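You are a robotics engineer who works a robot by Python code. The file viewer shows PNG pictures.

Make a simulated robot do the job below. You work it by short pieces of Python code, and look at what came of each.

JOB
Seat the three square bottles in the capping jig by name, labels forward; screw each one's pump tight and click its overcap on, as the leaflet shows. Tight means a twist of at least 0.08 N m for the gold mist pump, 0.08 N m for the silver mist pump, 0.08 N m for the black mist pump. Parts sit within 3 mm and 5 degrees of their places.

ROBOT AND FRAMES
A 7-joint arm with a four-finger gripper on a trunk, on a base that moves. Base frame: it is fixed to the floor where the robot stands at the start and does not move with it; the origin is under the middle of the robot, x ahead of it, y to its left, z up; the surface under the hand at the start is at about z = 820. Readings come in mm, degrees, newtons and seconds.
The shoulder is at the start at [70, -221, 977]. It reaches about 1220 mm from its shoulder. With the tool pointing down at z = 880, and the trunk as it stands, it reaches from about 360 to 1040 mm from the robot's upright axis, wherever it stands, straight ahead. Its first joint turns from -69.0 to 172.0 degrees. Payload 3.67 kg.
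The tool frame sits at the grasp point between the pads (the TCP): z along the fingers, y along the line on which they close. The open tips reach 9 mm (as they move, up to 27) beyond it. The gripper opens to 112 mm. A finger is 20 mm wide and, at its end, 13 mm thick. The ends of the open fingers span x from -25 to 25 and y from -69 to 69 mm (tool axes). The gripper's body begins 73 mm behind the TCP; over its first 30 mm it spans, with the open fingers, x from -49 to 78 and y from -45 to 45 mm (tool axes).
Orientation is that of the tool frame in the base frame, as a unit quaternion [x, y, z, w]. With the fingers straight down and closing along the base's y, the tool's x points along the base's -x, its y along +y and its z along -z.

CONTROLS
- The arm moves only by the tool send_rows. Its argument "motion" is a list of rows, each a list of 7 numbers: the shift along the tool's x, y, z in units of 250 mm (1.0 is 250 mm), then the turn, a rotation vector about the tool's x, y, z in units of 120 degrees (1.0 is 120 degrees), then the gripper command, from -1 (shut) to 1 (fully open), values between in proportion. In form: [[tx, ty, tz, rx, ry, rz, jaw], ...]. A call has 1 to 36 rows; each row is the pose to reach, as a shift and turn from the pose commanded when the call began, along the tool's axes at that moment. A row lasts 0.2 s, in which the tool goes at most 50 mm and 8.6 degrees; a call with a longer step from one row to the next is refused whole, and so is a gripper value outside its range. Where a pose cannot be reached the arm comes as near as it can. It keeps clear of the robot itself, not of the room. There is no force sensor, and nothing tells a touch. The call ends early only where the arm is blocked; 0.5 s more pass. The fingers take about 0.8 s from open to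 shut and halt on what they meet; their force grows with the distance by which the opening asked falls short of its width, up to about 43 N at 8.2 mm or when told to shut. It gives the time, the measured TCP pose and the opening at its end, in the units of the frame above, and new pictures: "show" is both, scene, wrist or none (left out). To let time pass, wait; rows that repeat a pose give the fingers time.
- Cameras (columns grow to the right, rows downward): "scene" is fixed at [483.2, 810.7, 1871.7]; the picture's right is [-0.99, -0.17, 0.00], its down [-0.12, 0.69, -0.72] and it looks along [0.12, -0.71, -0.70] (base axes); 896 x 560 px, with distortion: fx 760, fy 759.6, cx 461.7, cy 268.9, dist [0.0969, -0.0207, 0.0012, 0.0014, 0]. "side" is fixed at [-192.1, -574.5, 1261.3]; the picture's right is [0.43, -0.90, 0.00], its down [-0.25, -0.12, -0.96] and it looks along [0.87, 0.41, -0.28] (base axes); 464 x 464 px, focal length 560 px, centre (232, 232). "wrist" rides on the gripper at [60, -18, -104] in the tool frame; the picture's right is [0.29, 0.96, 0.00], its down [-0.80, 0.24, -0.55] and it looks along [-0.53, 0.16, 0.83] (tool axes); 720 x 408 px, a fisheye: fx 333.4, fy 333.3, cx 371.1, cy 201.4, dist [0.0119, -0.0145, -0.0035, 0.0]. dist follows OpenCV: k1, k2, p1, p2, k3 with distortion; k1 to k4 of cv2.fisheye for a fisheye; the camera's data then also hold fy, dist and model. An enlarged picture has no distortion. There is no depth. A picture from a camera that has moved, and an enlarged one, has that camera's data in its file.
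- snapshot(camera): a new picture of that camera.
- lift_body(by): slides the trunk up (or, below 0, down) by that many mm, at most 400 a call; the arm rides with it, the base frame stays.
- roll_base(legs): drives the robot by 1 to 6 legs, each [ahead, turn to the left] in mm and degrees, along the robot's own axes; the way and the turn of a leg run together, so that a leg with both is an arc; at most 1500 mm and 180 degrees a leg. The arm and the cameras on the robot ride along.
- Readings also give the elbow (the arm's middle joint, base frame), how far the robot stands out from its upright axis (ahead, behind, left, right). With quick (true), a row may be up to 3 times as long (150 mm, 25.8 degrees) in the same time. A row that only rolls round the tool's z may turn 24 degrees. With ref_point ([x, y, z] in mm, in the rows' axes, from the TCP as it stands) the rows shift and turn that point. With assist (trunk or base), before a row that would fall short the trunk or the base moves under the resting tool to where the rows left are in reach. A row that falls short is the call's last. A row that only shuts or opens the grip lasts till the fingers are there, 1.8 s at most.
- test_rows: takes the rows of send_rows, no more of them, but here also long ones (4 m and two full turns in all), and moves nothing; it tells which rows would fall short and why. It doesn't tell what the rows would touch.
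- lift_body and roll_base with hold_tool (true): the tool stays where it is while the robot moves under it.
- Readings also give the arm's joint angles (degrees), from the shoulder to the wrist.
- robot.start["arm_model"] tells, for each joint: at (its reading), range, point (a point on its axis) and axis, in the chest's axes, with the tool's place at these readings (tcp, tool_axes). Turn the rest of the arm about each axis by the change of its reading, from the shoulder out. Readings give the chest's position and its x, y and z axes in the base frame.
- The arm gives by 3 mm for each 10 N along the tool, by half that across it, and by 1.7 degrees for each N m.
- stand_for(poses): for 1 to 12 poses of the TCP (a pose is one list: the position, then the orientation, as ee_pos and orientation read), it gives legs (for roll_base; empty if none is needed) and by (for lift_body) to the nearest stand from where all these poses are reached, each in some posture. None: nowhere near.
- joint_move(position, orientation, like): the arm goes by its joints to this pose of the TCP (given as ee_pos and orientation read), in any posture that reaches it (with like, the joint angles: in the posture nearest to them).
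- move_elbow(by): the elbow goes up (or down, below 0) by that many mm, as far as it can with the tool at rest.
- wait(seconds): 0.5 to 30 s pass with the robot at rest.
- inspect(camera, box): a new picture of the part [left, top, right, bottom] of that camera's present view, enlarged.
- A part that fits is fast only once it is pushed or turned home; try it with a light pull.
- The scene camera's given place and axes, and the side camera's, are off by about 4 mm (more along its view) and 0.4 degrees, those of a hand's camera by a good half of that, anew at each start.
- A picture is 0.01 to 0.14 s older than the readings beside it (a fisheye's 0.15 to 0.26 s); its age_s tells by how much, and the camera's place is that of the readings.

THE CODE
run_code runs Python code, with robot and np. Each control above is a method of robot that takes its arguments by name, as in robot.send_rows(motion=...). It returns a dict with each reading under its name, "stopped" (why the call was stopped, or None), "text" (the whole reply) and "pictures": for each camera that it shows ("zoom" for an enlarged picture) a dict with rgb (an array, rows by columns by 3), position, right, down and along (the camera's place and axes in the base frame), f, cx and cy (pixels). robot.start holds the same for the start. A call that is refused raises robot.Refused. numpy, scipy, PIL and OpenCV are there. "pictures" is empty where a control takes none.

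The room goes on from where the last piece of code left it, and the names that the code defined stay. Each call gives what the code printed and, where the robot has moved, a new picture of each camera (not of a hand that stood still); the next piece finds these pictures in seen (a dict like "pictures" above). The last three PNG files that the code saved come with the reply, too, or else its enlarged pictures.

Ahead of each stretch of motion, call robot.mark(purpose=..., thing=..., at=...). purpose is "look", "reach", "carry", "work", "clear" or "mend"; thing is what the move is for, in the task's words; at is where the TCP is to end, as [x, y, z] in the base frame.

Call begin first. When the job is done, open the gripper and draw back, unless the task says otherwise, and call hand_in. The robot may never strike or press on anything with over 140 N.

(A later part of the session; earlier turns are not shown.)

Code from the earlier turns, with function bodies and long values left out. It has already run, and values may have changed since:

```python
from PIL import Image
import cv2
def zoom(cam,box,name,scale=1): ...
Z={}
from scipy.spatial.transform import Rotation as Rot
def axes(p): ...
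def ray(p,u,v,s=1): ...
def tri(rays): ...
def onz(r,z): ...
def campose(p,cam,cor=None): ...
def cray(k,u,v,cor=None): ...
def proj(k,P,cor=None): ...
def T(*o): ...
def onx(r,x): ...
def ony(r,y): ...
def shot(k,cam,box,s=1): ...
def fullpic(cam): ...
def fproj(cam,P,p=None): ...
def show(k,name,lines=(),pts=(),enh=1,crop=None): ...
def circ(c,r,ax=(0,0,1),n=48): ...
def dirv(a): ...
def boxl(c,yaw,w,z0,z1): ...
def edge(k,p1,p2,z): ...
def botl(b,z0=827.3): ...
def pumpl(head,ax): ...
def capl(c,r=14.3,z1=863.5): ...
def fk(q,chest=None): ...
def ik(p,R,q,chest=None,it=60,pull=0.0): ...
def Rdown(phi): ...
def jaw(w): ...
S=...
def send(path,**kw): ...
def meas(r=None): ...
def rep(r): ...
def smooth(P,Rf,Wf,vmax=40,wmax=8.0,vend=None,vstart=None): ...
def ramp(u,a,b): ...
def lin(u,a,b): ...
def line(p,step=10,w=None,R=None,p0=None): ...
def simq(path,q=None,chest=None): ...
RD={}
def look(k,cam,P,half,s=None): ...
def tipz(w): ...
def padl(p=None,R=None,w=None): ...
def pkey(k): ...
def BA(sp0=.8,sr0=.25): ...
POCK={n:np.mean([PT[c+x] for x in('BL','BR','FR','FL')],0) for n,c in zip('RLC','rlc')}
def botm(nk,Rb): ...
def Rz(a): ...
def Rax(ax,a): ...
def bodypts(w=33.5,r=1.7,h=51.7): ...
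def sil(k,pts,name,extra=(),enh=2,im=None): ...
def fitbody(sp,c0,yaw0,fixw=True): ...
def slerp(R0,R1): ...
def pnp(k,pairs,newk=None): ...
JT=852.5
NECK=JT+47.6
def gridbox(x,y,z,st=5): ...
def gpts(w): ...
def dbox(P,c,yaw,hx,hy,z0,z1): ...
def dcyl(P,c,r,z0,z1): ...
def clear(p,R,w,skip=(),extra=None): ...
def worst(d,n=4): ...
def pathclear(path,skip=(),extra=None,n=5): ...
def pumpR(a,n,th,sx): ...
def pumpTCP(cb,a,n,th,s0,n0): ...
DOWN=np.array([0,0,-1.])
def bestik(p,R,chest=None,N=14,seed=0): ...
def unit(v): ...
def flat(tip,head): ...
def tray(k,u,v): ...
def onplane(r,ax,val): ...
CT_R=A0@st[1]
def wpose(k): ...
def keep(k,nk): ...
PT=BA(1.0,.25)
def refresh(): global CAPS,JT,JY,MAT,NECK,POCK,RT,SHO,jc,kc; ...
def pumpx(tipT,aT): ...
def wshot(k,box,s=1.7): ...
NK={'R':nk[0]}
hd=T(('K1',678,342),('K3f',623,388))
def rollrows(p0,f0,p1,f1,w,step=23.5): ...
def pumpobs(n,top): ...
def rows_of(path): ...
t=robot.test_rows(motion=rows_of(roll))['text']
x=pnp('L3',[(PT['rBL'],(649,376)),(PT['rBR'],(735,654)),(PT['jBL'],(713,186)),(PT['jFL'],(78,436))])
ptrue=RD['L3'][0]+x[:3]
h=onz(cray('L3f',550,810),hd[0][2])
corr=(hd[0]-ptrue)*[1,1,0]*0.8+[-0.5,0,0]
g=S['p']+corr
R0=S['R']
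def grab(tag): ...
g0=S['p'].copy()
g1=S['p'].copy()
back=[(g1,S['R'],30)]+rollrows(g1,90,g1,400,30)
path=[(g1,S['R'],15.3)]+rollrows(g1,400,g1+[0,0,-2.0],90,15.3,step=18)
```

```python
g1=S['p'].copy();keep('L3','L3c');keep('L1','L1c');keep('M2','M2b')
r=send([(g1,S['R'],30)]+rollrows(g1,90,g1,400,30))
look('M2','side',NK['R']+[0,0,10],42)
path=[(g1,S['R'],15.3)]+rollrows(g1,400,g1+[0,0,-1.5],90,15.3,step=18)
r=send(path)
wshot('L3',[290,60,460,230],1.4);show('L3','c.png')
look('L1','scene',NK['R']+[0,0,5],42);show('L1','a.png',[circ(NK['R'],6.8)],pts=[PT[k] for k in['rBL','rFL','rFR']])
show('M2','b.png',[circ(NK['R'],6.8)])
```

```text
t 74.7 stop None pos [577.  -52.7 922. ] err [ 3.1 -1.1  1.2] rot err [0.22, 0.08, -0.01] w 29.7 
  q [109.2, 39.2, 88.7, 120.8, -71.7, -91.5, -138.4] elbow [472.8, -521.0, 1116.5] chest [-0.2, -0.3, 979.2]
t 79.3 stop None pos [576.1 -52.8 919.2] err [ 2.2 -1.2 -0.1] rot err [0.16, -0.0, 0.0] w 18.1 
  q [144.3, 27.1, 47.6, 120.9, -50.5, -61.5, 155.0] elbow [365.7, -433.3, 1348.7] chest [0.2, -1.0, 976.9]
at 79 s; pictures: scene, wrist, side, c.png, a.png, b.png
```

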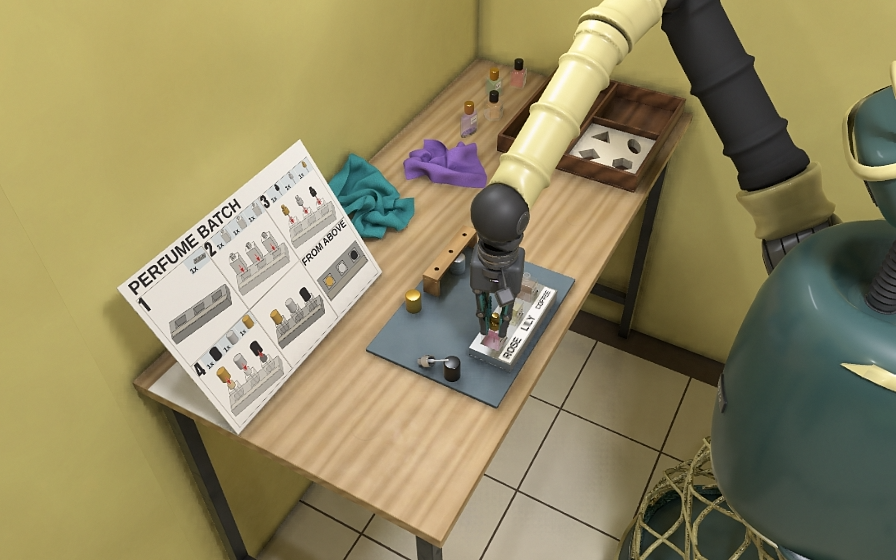

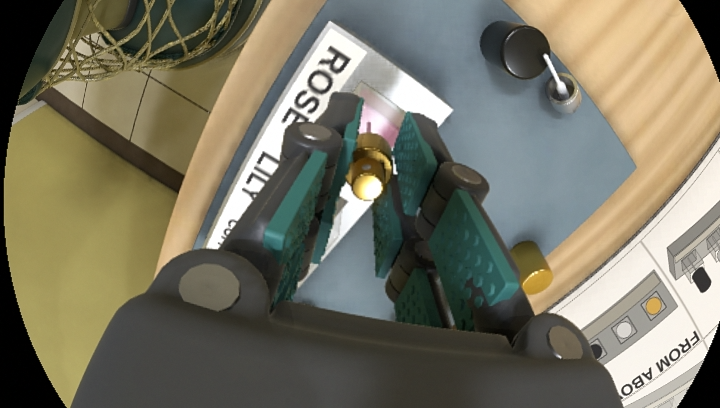

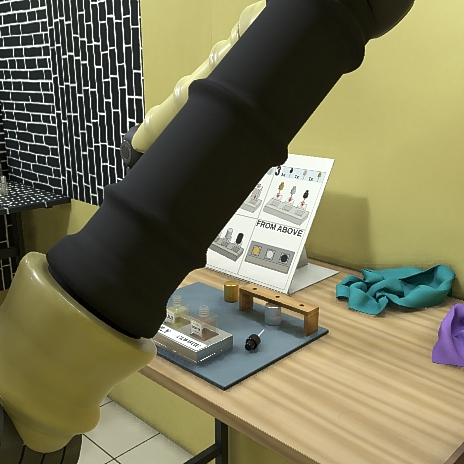

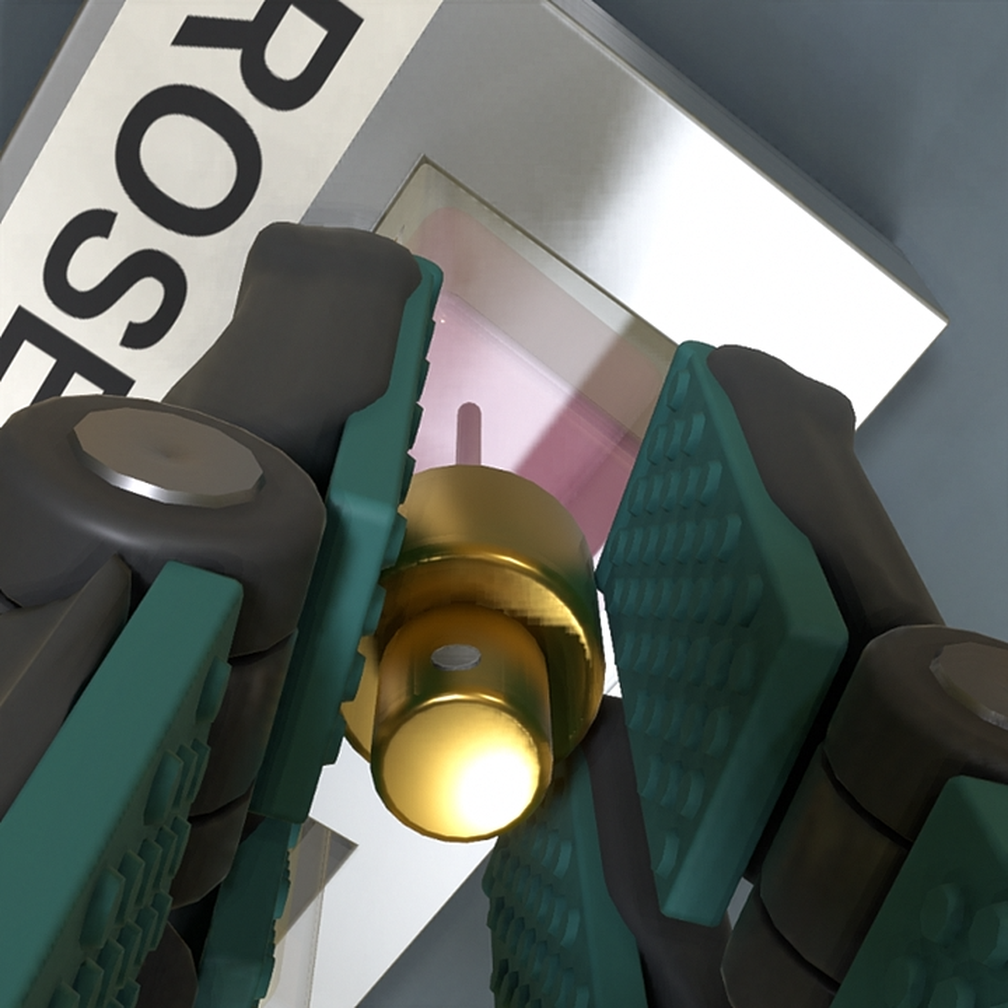

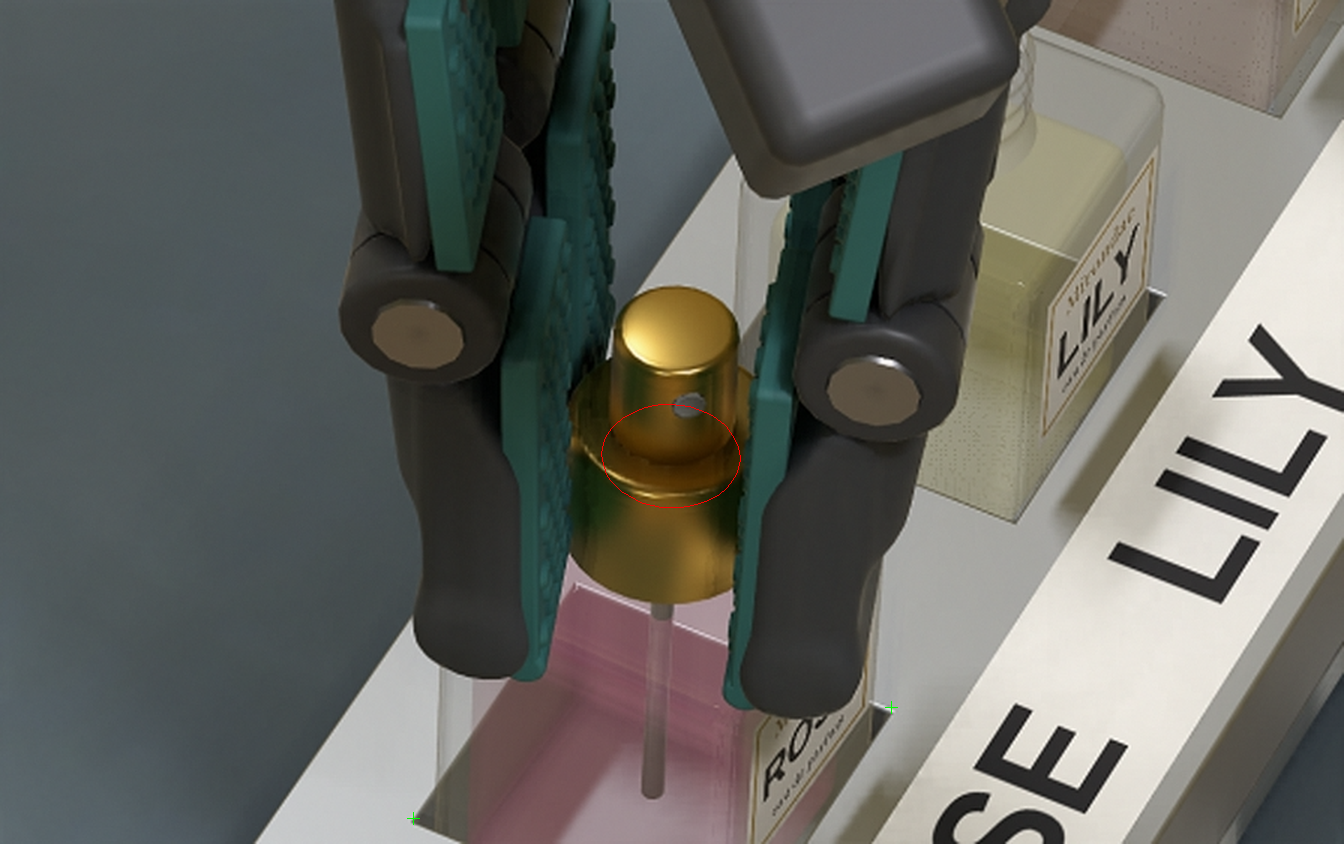

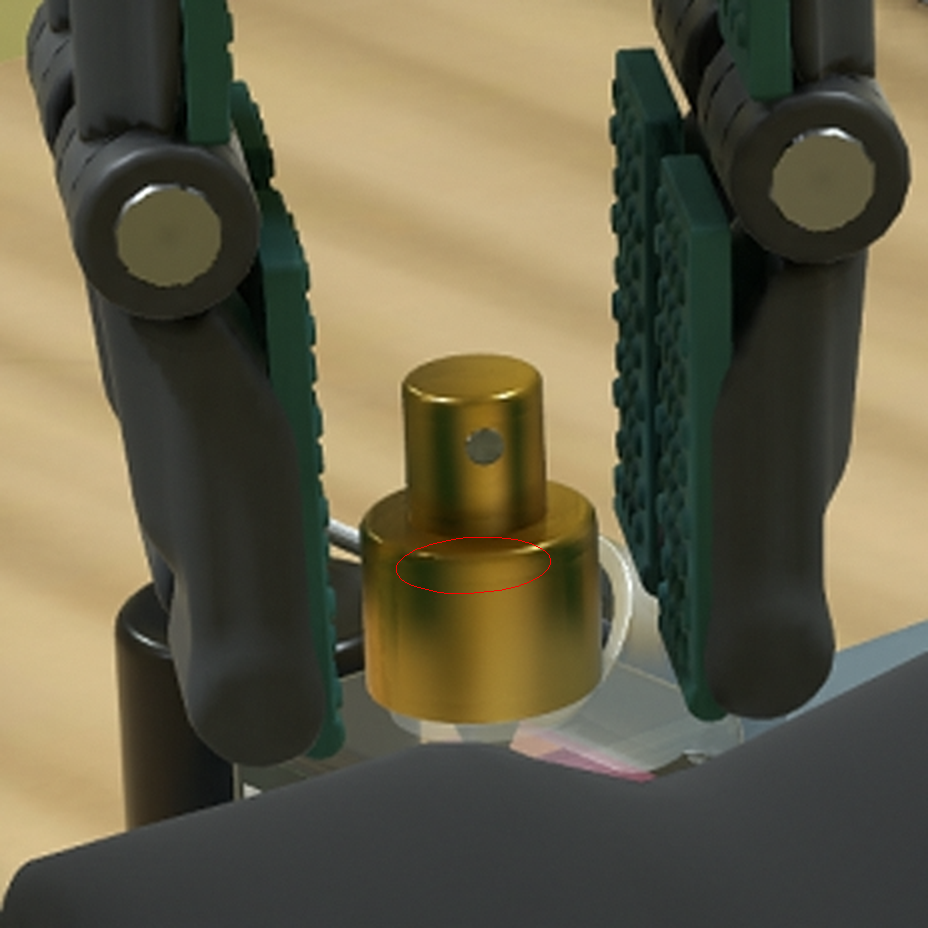

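```python
def gray(k): return cv2.cvtColor(Z[k]['rgb'],cv2.COLOR_RGB2GRAY)
def track(k0,k1,mask=None,n=300):
    a,b=gray(k0),gray(k1);p0=cv2.goodFeaturesToTrack(a,n,0.02,8,mask=mask)
    p1,s,e=cv2.calcOpticalFlowPyrLK(a,b,p0,None,winSize=(25,25),maxLevel=4);pb,s2,_=cv2.calcOpticalFlowPyrLK(b,a,p1,None,winSize=(25,25),maxLevel=4)
    ok=(s[:,0]==1)&(np.linalg.norm(pb-p0,axis=2)[:,0]<0.2);return p0[ok,0],p1[ok,0]
FAR={'u':[20,60,130,260]}
def snapset(tag,boxes):
    for i,b in enumerate(boxes): shot(tag+str(i),'wrist',b,1)
    look(tag+'s','scene',S['p']+[0,0,95],85,1)
WB=[[40,0,200,120],[20,130,140,260],[560,230,700,390]]
look('pre_s','scene',S['p']+[0,0,95],85,1)
r=robot.wait(seconds=0.5);rep(r);snapset('ld',WB)
robot.mark(purpose='clear',thing='gold mist pump',at=list(S['p']))
r=send([(S['p'],S['R'],36)]);snapset('ul',WB)
def wrot(t0,t1,n):
    D0=[];D1=[]
    for i in range(n):
        a,b=track(t0+str(i),t1+str(i));p=Z[t0+str(i)]
        f=lambda q:np.c_[(q[:,0]-p['cx'])/p['f'],(q[:,1]-p['cy'])/p['f'],np.ones(len(q))]
        u,v=f(a),f(b);u/=np.linalg.norm(u,axis=1)[:,None];v/=np.linalg.norm(v,axis=1)[:,None];u=u@CT_R;v=v@CT_R
        az=np.degrees(np.arctan2(v[:,1],v[:,0])-np.arctan2(u[:,1],u[:,0]));print(i,len(a),'azimuth change',np.round(np.percentile(az,[25,50,75]),3).tolist());D0.append(u);D1.append(v)
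    Rr,_=Rot.align_vectors(np.concatenate(D0),np.concatenate(D1));print('tool rotation',np.round(np.degrees(Rr.as_rotvec()),3).tolist())
wrot('ld','ul',3)
show('pre_s','a.png');show('ld0','b.png');show('uls','c.png')
```

```text
t 79.8 stop None pos [576.2 -52.7 919.1] err [ 2.3 -1.1 -0.2] rot err [0.16, 0.16, -0.08] w 18.1 
  q [144.3, 27.1, 47.6, 120.9, -50.4, -61.6, 155.0] elbow [366.4, -434.8, 1349.9] chest [0.2, -0.9, 976.9]
t 80.4 stop None pos [575.8 -52.5 920. ] err [ 1.9 -0.9  0.7] rot err [0.16, 0.16, -0.08] w 36.8 
  q [144.3, 27.0, 47.7, 120.8, -50.3, -61.6, 155.0] elbow [368.2, -436.5, 1351.8] chest [0.2, -1.0, 976.9]
0 285 azimuth change [-0.032, -0.015, -0.002]
1 95 azimuth change [-0.033, -0.025, -0.005]
2 282 azimuth change [0.093, 0.136, 0.147]
tool rotation [-0.002, 0.03, -0.064]
at 80 s; pictures: scene, wrist, side, a.png, b.png, c.png
```

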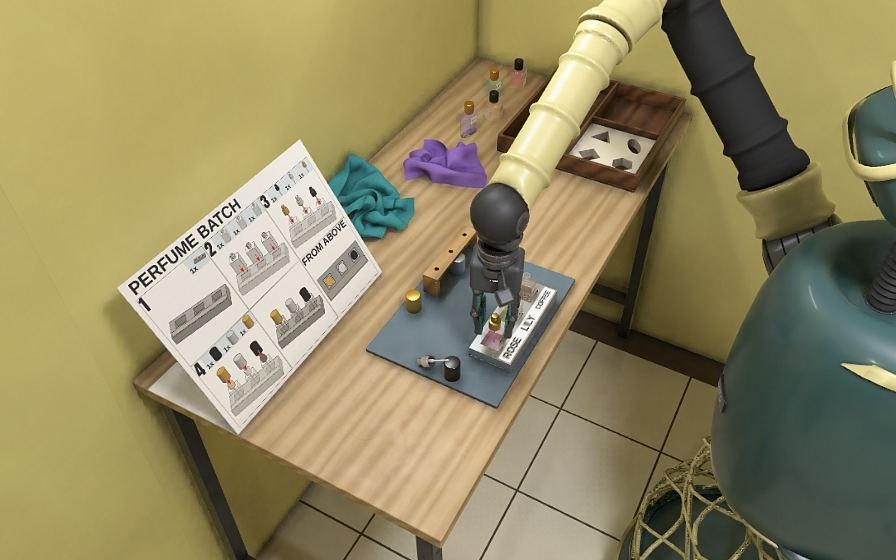

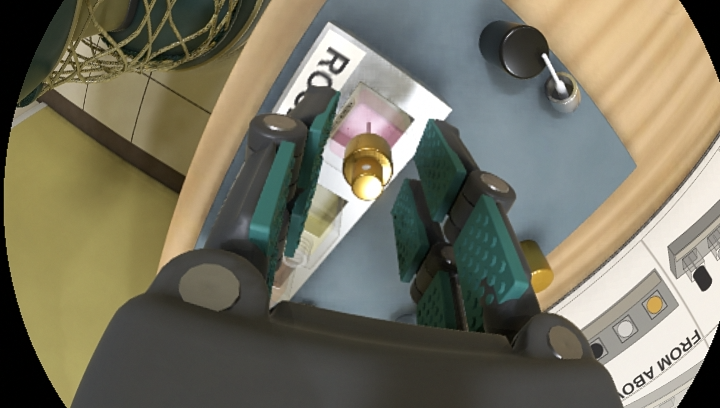

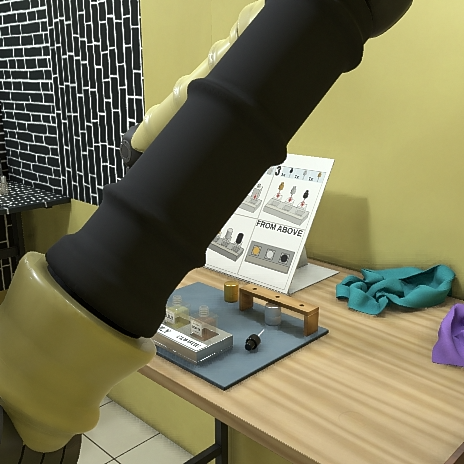

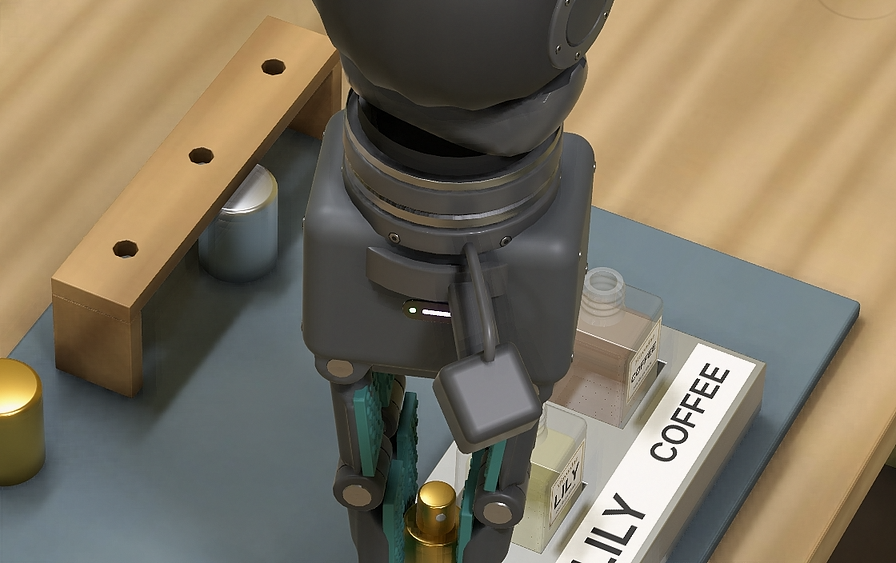

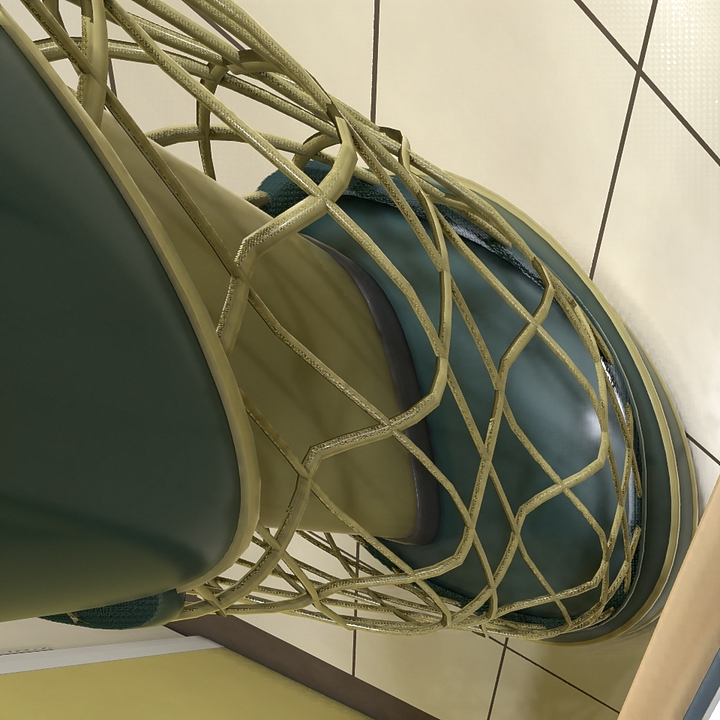

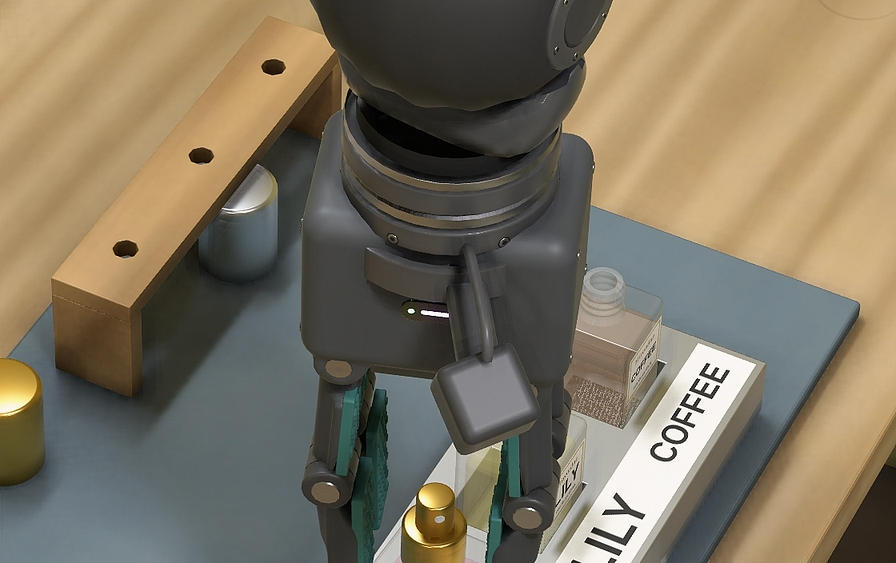

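```python
wshot('N0',[330,120,410,210],1.3);look('N0s','scene',NK['R']+[0,0,5],42)
g1=S['p'].copy()
robot.mark(purpose='work',thing='gold mist pump',at=list(g1))
path=rollrows(g1,90,g1,122,30)+[(g1,Rdown(122),13.0)]+rollrows(g1,122,g1,90,13.0,step=11)
r=send(path)
wshot('N1',[330,120,410,210],1.3);look('N1s','scene',NK['R']+[0,0,5],42)
show('N0s','a.png',pts=[PT[k] for k in['rBL','rFL','rFR','lFL','lFR']]);show('N1s','b.png',pts=[PT[k] for k in['rBL','rFL','rFR','lFL','lFR']])
a,b=show('N0',None),show('N1',None);im=Image.new('RGB',(a.width*2,a.height));im.paste(a,(0,0));im.paste(b,(a.width,0));im.save('c.png')
```

```text
t 82.7 stop None pos [575.4 -52.7 918.7] err [ 1.5 -1.1 -0.6] rot err [0.08, 0.08, 0.32] w 17.7 
  q [144.2, 27.2, 47.8, 120.9, -50.6, -61.7, 154.8] elbow [368.5, -432.7, 1346.0] chest [0.4, -1.0, 976.5]
at 83 s; pictures: scene, wrist, side, a.png, b.png, c.png
```

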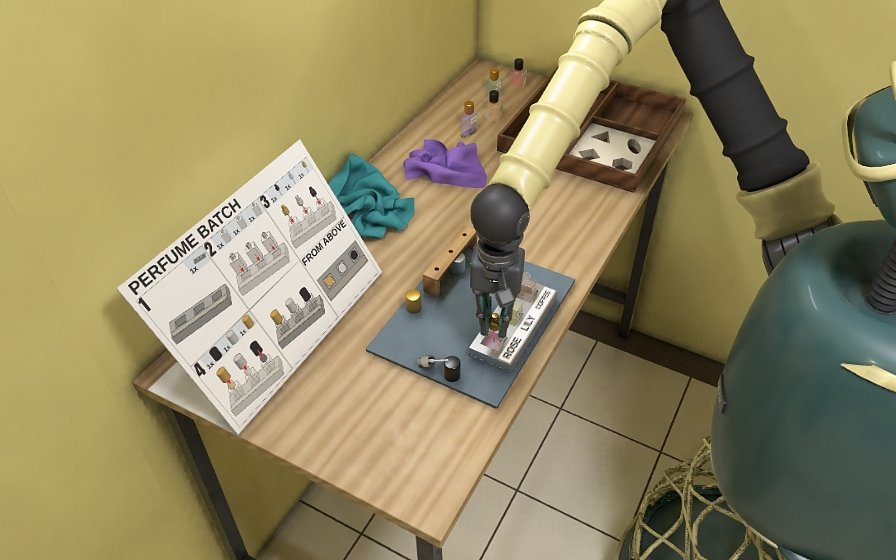

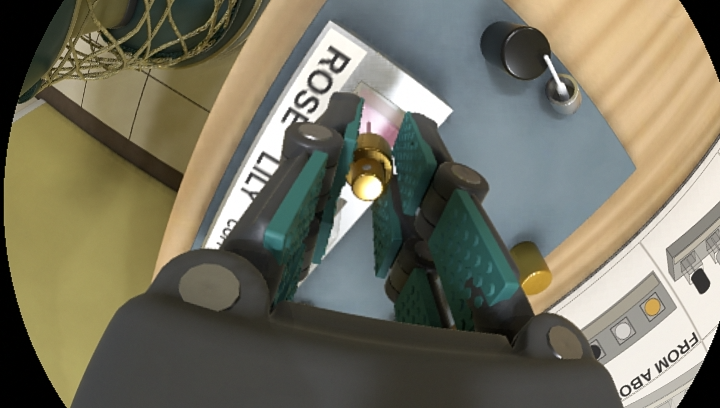

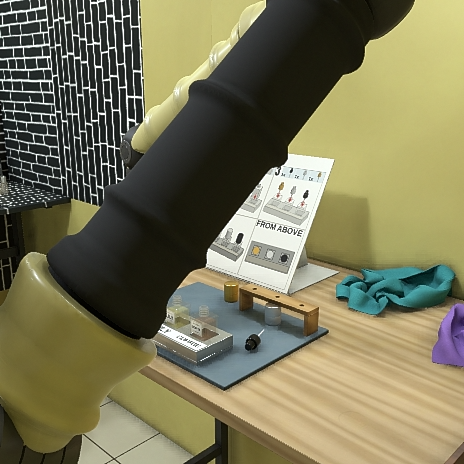

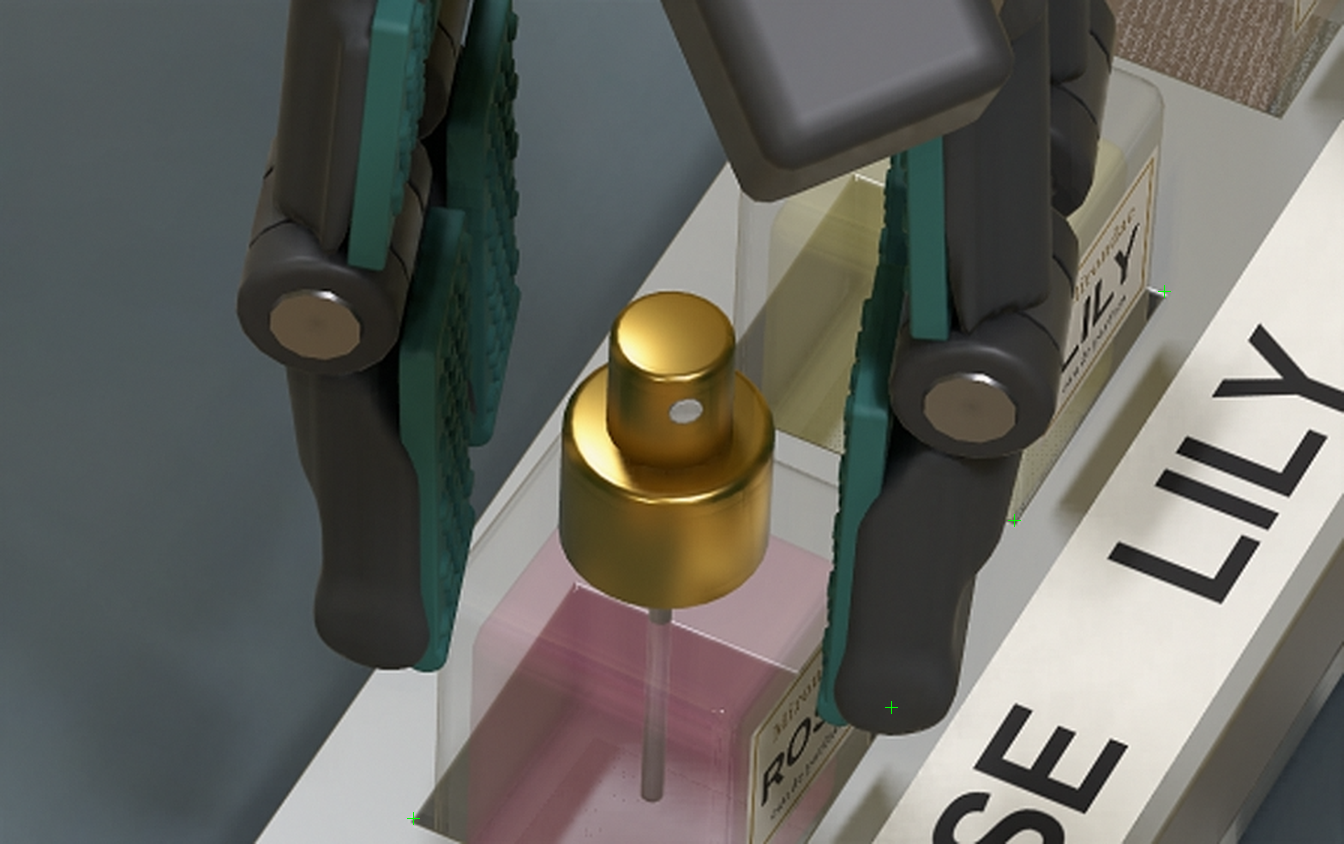

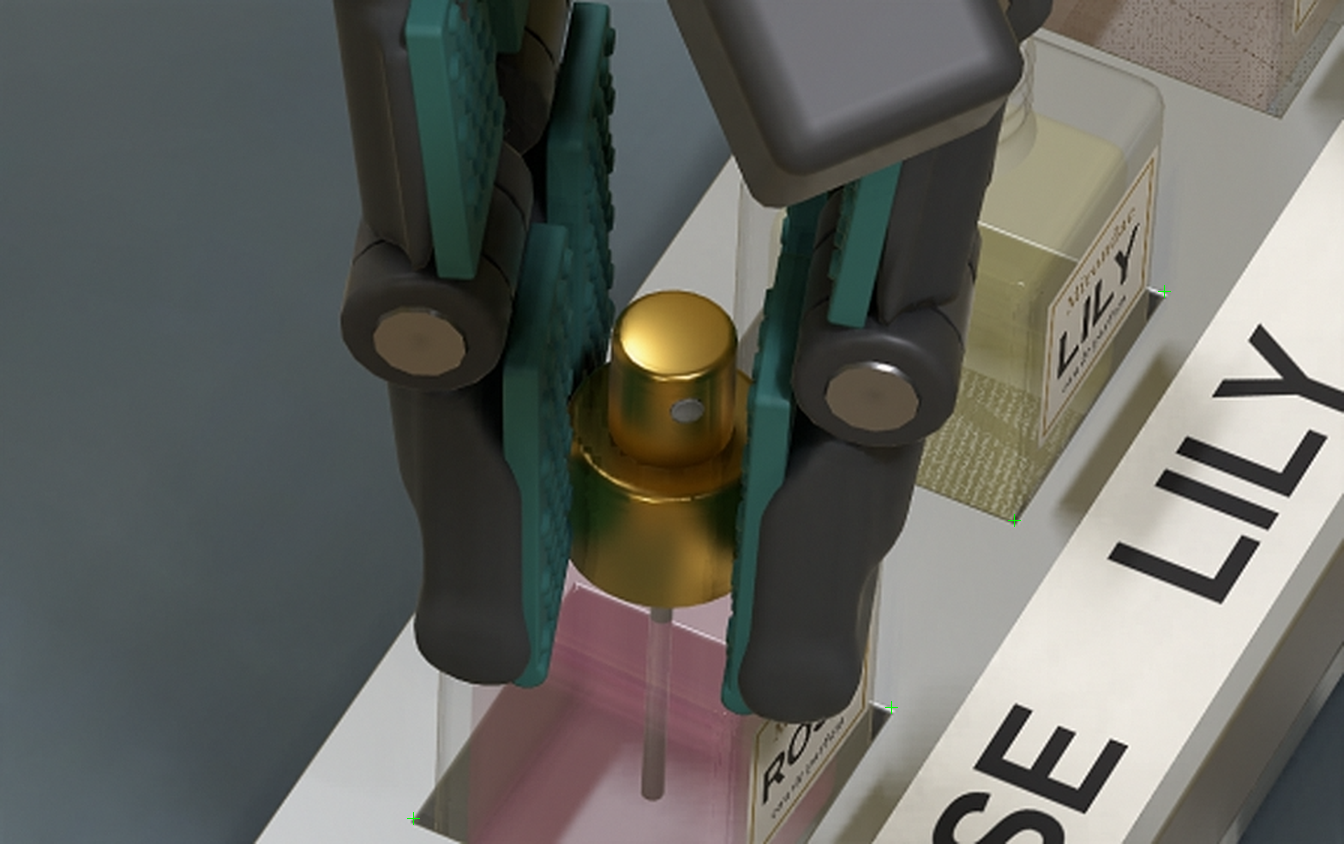

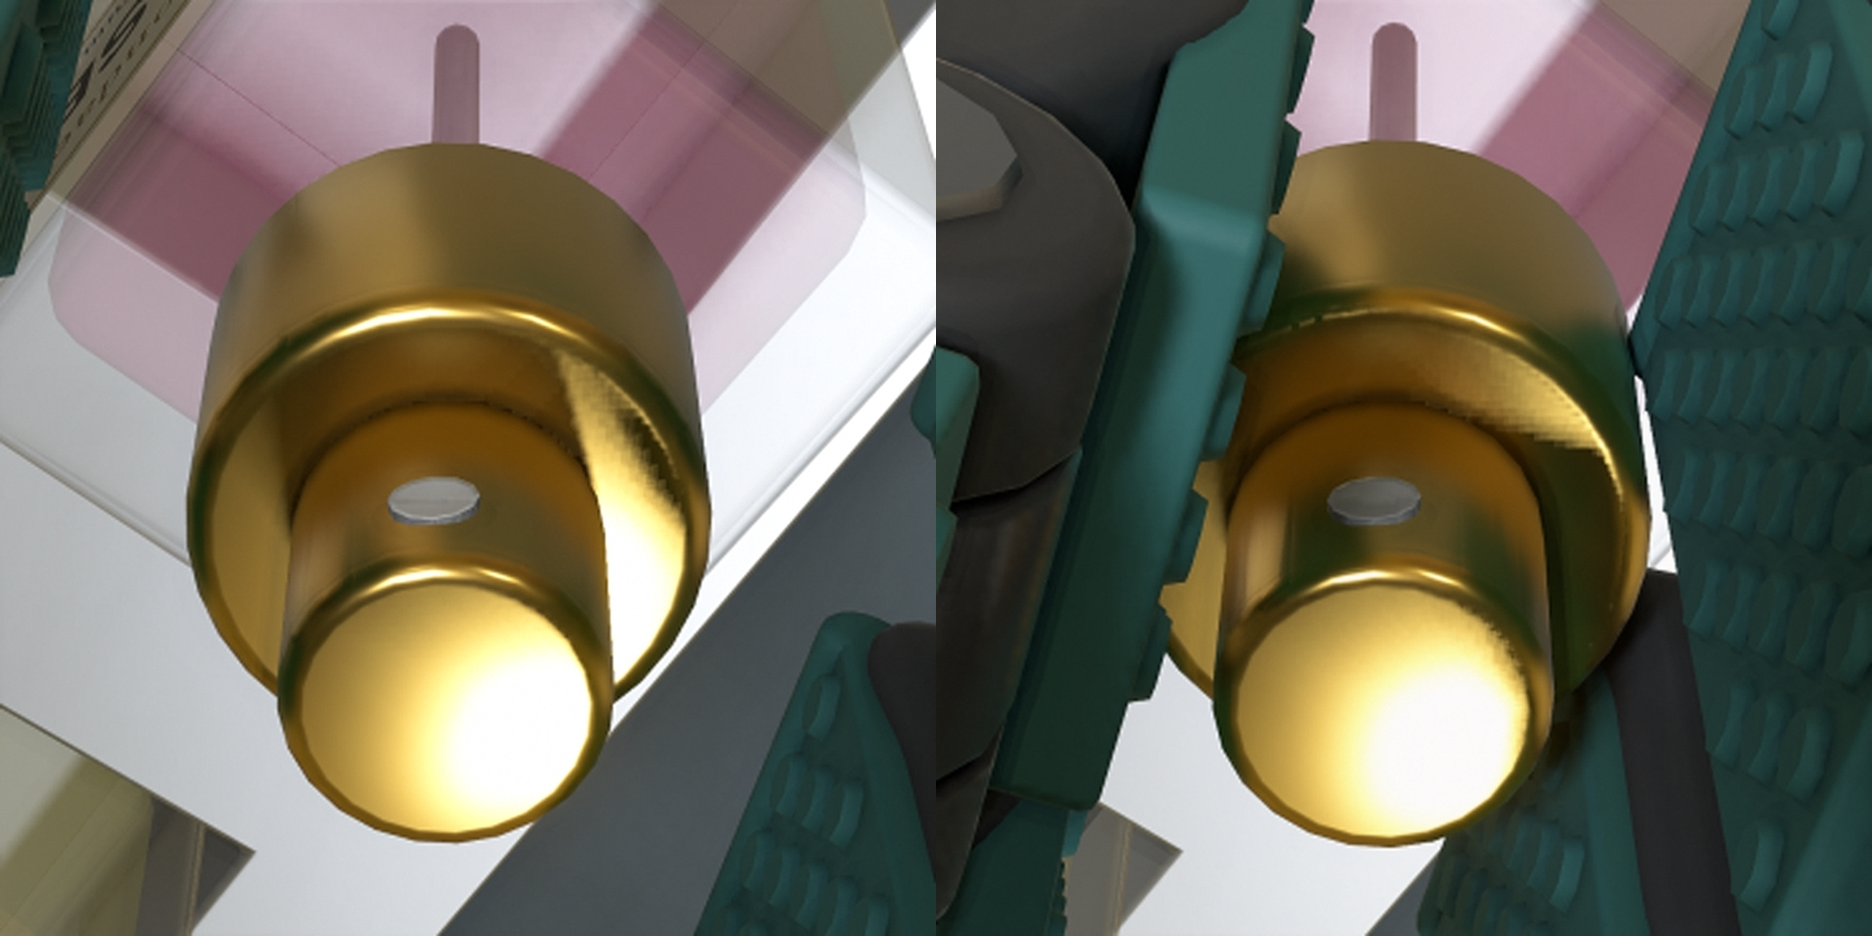

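```python
c=POCK['R']
look('O1','scene',[c[0],c[1],872],32);show('O1','a.png',enh=3)
show('N0s','b.png',enh=3)
wshot('O3',[330,70,430,170],1.5);show('O3','c.png',enh=2.5)
```

```text
at 83 s; pictures: a.png, b.png, c.png
```

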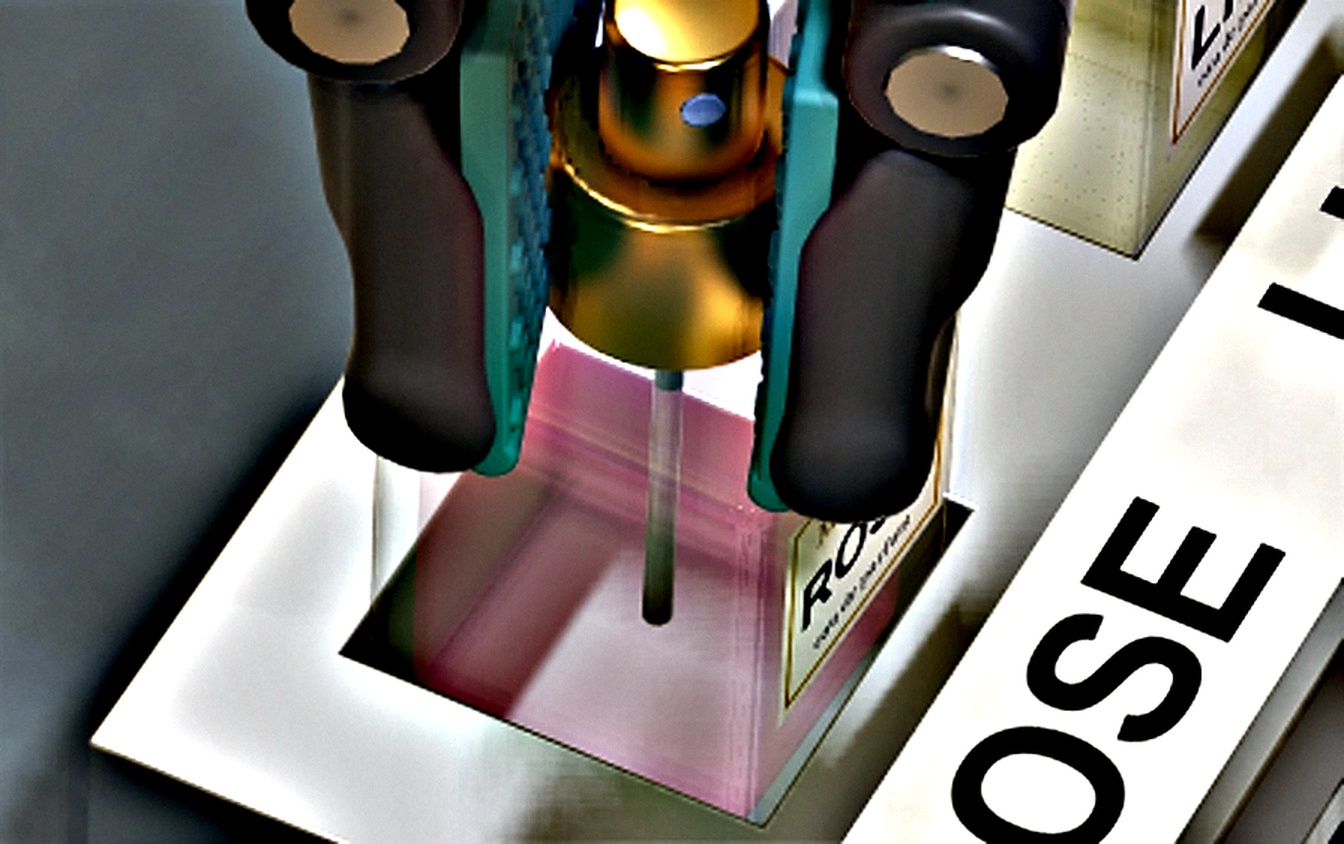

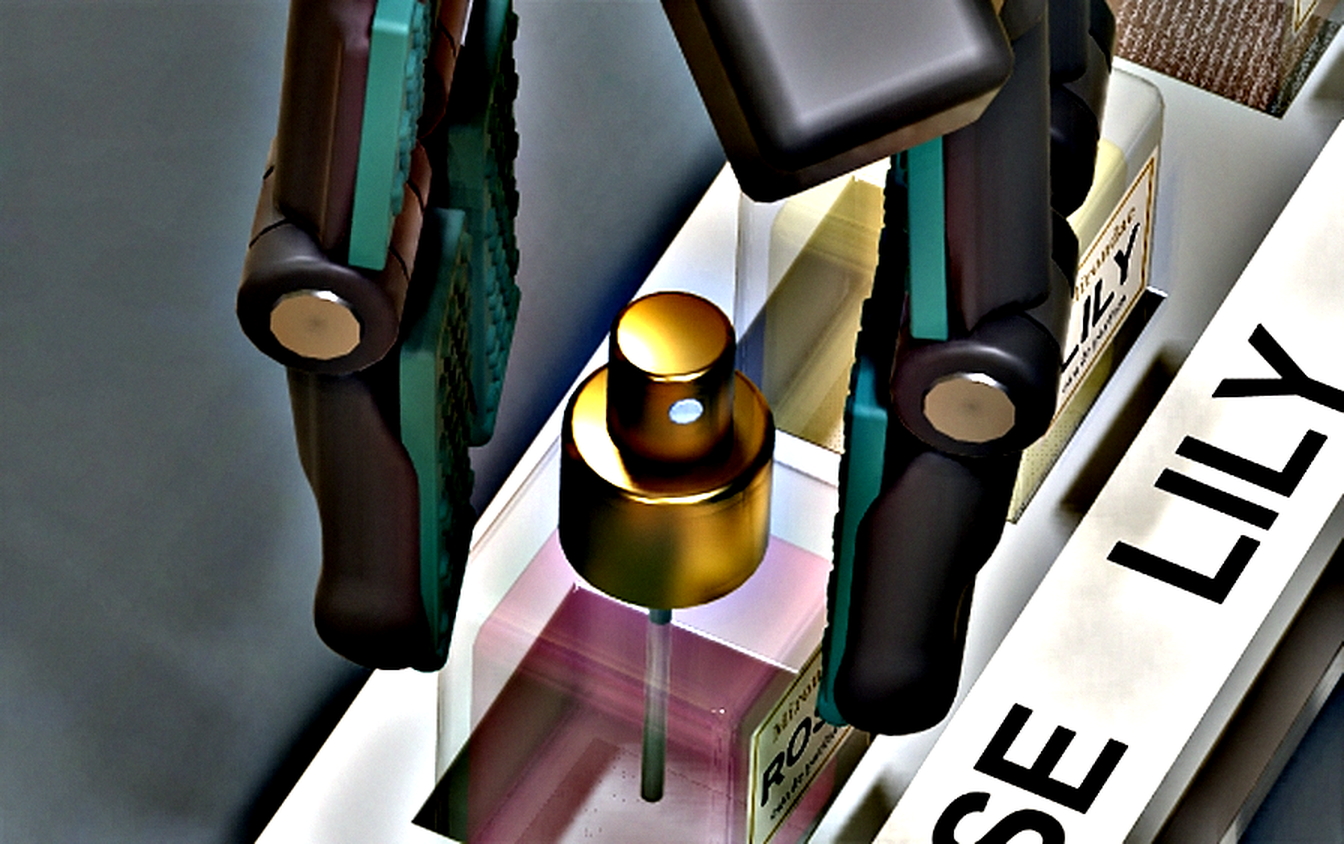

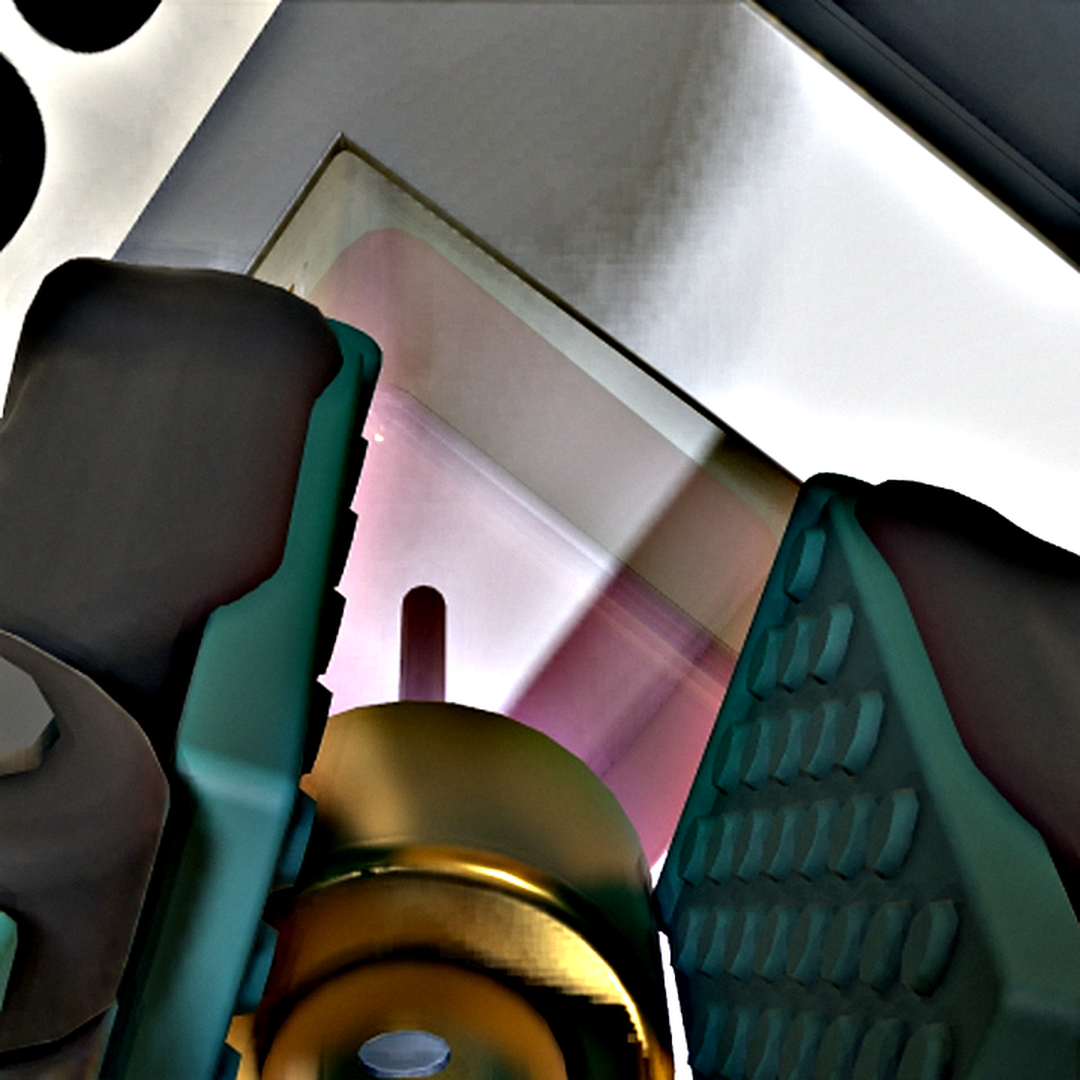

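```python
a=edge('O3',(342,133),(800,482),JT)[0]
print('pocket',a,'liquid',edge('O3',(420,240),(750,500),841)[0]-a,'top',edge('O3',(410,400),(700,640),885)[0]-a)
b=edge('O1',(765,828),(972,508),JT)[0];print(b,'label',edge('O1',(787,705),(938,505),866)[0]-b)
b=edge('N0s',(1015,521),(1165,293),JT)[0];print(b,'LILY label',edge('N0s',(1053,421),(1147,279),866)[0]-b)
print('top left edge',edge('N0s',(472,552),(556,440),885)[0]-b)
```

```text
pocket -19.533886152126172 liquid -1.1351392264944664 top -3.2903389594819075
-108.42635446434339 label -3.4799676008798173
-108.79729883797347 LILY label -0.06729963992087562
top left edge -1.773867590420977
at 83 s; pictures: none, as the robot has not moved
```

```python
tipS=T(('e',839,333),('f',295,291))[0];cbS=T(('e',573,346),('f',560,407))[0];aS=unit(tipS-cbS);nS=unit(DOWN-aS*(DOWN@aS));print(tipS,cbS,aS*100)
look('P1','scene',(tipS+cbS)/2,45);show('P1','a.png',pumpl(cbS-29*aS,aS))
pumpobs('R',NK['R'][2]+17.5)
def leanR(phi,lean):
    "tool down with its x at heading phi, then the fingers swung towards +x by lean"
    R=Rdown(phi);return R@Rot.from_euler('y',lean,degrees=True).as_matrix()
thS=8;RS=pumpR(aS,nS,thS,-1);pS=pumpTCP(cbS,aS,nS,thS,-23.5,7.0)
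phS=np.degrees(np.arctan2(-aS[1],-aS[0]))%360;lnS=-(np.degrees(np.arcsin(aS[2]))+thS);print(phS,lnS,np.abs(leanR(phS,lnS)-RS).max(),pS,worst(clear(pS,RS,30)))
OFF=np.array([1.3,-0.7,0.2])
p0=S['p'].copy();p1=p0+[0,0,36];hovS=pS-OFF-RS[:,2]*30+[0,0,5]
roll=rollrows(p1,93,p1,250,36)
go=smooth([p1,[640,-25,960],hovS+[5,0,25],hovS],lambda u:leanR(250+(phS-250)*lin(u,0,.8),lnS*lin(u,.1,.9)),lambda u:36-6*lin(u,0,.7),vend=8,wmax=8.4)
qs,e=simq(line(p1,20)+roll+go+line(pS-OFF,10,R=RS,p0=hovS));print(len(roll),len(go),e);print(qs[[2,8,12,16,20,-1]].round(),fk(qs[-1])[2][3])
print(pathclear([(p+OFF,R,w) for p,R,w in go]))
tipT=RS.T@(tipS-pS);aT=RS.T@aS;print(tipT,aT*100)
R1=leanR(138,90-thS);hovL=np.r_[POCK['L'][:2],NECK+6]-R1@tipT-OFF
car=smooth([pS-OFF,pS+[0,0,35],pS+[-15,-25,95],[620,-100,985],hovL+[12,-12,22],hovL],lambda u:leanR(phS+(138-phS)*lin(u,.2,.85),lnS+(90-thS-lnS)*lin(u,.2,.92)),lambda u:15.5,vend=6,wmax=8.4)
q2,e=simq(car,qs[-1]);print(len(car),e);print(q2[::3].round(),q2[-1].round(),[fk(q)[2][3][2].round() for q in q2[::3]])
print(pathclear([(p+OFF,R,21) for p,R,w in car[2:]],extra=pumpx(tipT,aT)))
```

```text
[643.8  17.5 871.1] [675.1   6.3 848.7] [-78.1  28.1  55.8]
340.2159485811595 -41.909127309249634 1.1102230246251565e-16 [689.3   1.2 866.6] [('mat', 1.5), ('capB', 5.0), ('table', 8.5), ('jig', 34.5)]
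7 14 2.1120778655579475e-05
[[ 139.   32.   58.  120.  -54.  -71.  134.]
 [ 114.   39.   88.  120.  -68.  -92.   11.]
 [ 108.   38.   93.  113.  -69.  -89.  -23.]
 [  99.   35.   98.   99.  -62.  -91.  -60.]
 [  93.   28.   99.   86.  -53. -103.  -91.]
 [  88.   28.   99.   87.  -50. -104.  -94.]] [ 545.9 -433.7  968.4]
[('pumpR', (12.3, 0)), ('mat', (28.8, 13)), ('neckR', (29.6, 0)), ('table', (35.8, 13)), ('capB', (36.7, 13))]
[-38.9   0.   28.9] [-99.   -0.   13.9]
33 2.22187535629728e-05
[[  89.   28.   99.   86.  -49. -104.  -93.]
 [  92.   32.  100.   93.  -54.  -96.  -78.]
 [  99.   36.   97.  101.  -63.  -89.  -54.]
 [ 106.   36.   92.  105.  -69.  -90.  -30.]
 [ 113.   34.   87.  106.  -70.  -96.   -7.]
 [ 118.   32.   80.  105.  -63. -104.   13.]
 [ 121.   32.   73.  102.  -51. -109.   31.]
 [ 122.   33.   67.   99.  -37. -110.   47.]
 [ 120.   38.   64.   99.  -24. -106.   63.]
 [ 118.   46.   62.  101.  -12.  -96.   75.]
 [ 113.   52.   62.  105.    1.  -88.   78.]] [111.  51.  62. 105.   3. -87.  76.] [np.float64(977.0), np.float64(1004.0), np.float64(1052.0), np.float64(1105.0), np.float64(1150.0), np.float64(1185.0), np.float64(1206.0), np.float64(1205.0), np.float64(1179.0), np.float64(1146.0), np.float64(1100.0)]
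[('neckL', (4.5, 30)), ('botL', (18.7, 30)), ('capB', (29.6, 0)), ('neckC', (36.5, 30)), ('pumpR', (37.9, 30))]
at 83 s; pictures: a.png
```

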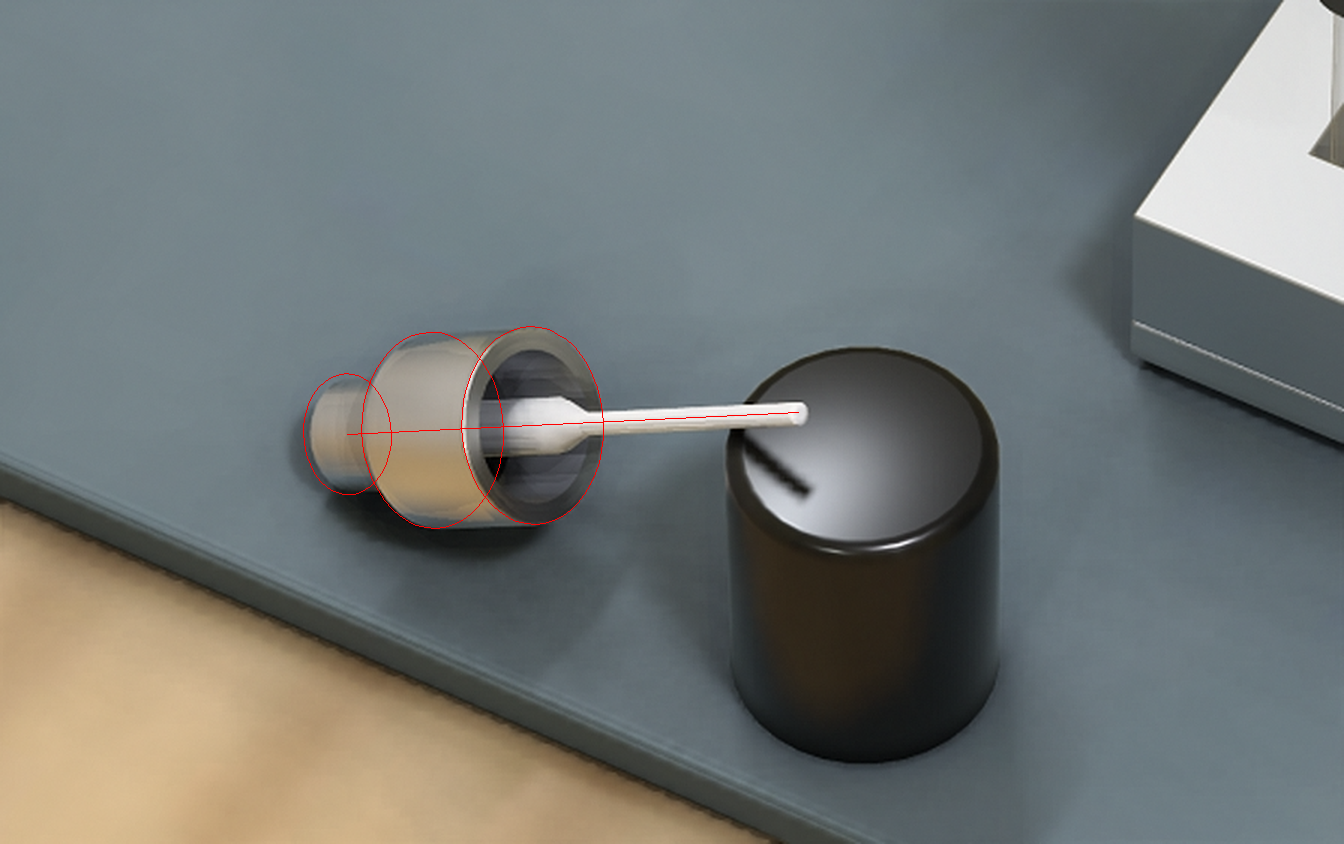

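```python
p0=S['p'].copy();p1=p0+[0,0,36]
robot.mark(purpose='clear',thing='gold mist pump',at=list(p1))
r=send([(p0,Rdown(93.3),13.0),(p0,Rdown(93.3),36),(p0+[0,0,16],Rdown(103),36),(p1,Rdown(120),36)])
pm=np.array([672,-12,955.])
a=rollrows(p1,120,pm,295,36,step=22)
b=smooth([pm,hovS+[0,0,30],hovS],lambda u:leanR(295+(phS-295)*lin(u,0,.8),lnS*lin(u,0,.85)),lambda u:36-6*lin(u,0,.7),vend=8,vstart=15,wmax=8.4)
print(len(a),len(b),pathclear([(p+OFF,R,w) for p,R,w in a+b]));t=robot.test_rows(motion=rows_of(a+b))['text'];print(t)
robot.mark(purpose='reach',thing='silver mist pump',at=list(pS))
if 'every row' in t:
    try: r=send(a+b)
    except robot.Refused as e: print('refused',e)
```

```text
Traceback (most recent call last):
  File "code61", line 3, in <module>
    r=send([(p0,Rdown(93.3),13.0),(p0,Rdown(93.3),36),(p0+[0,0,16],Rdown(103),36),(p1,Rdown(120),36)])
  File "code12", line 28, in send
    r=robot.send_rows(motion=rows_of(path),**kw)
Refused: row 3 steps farther than a row can; nothing moved
at 83 s; pictures: scene, wrist, side
```

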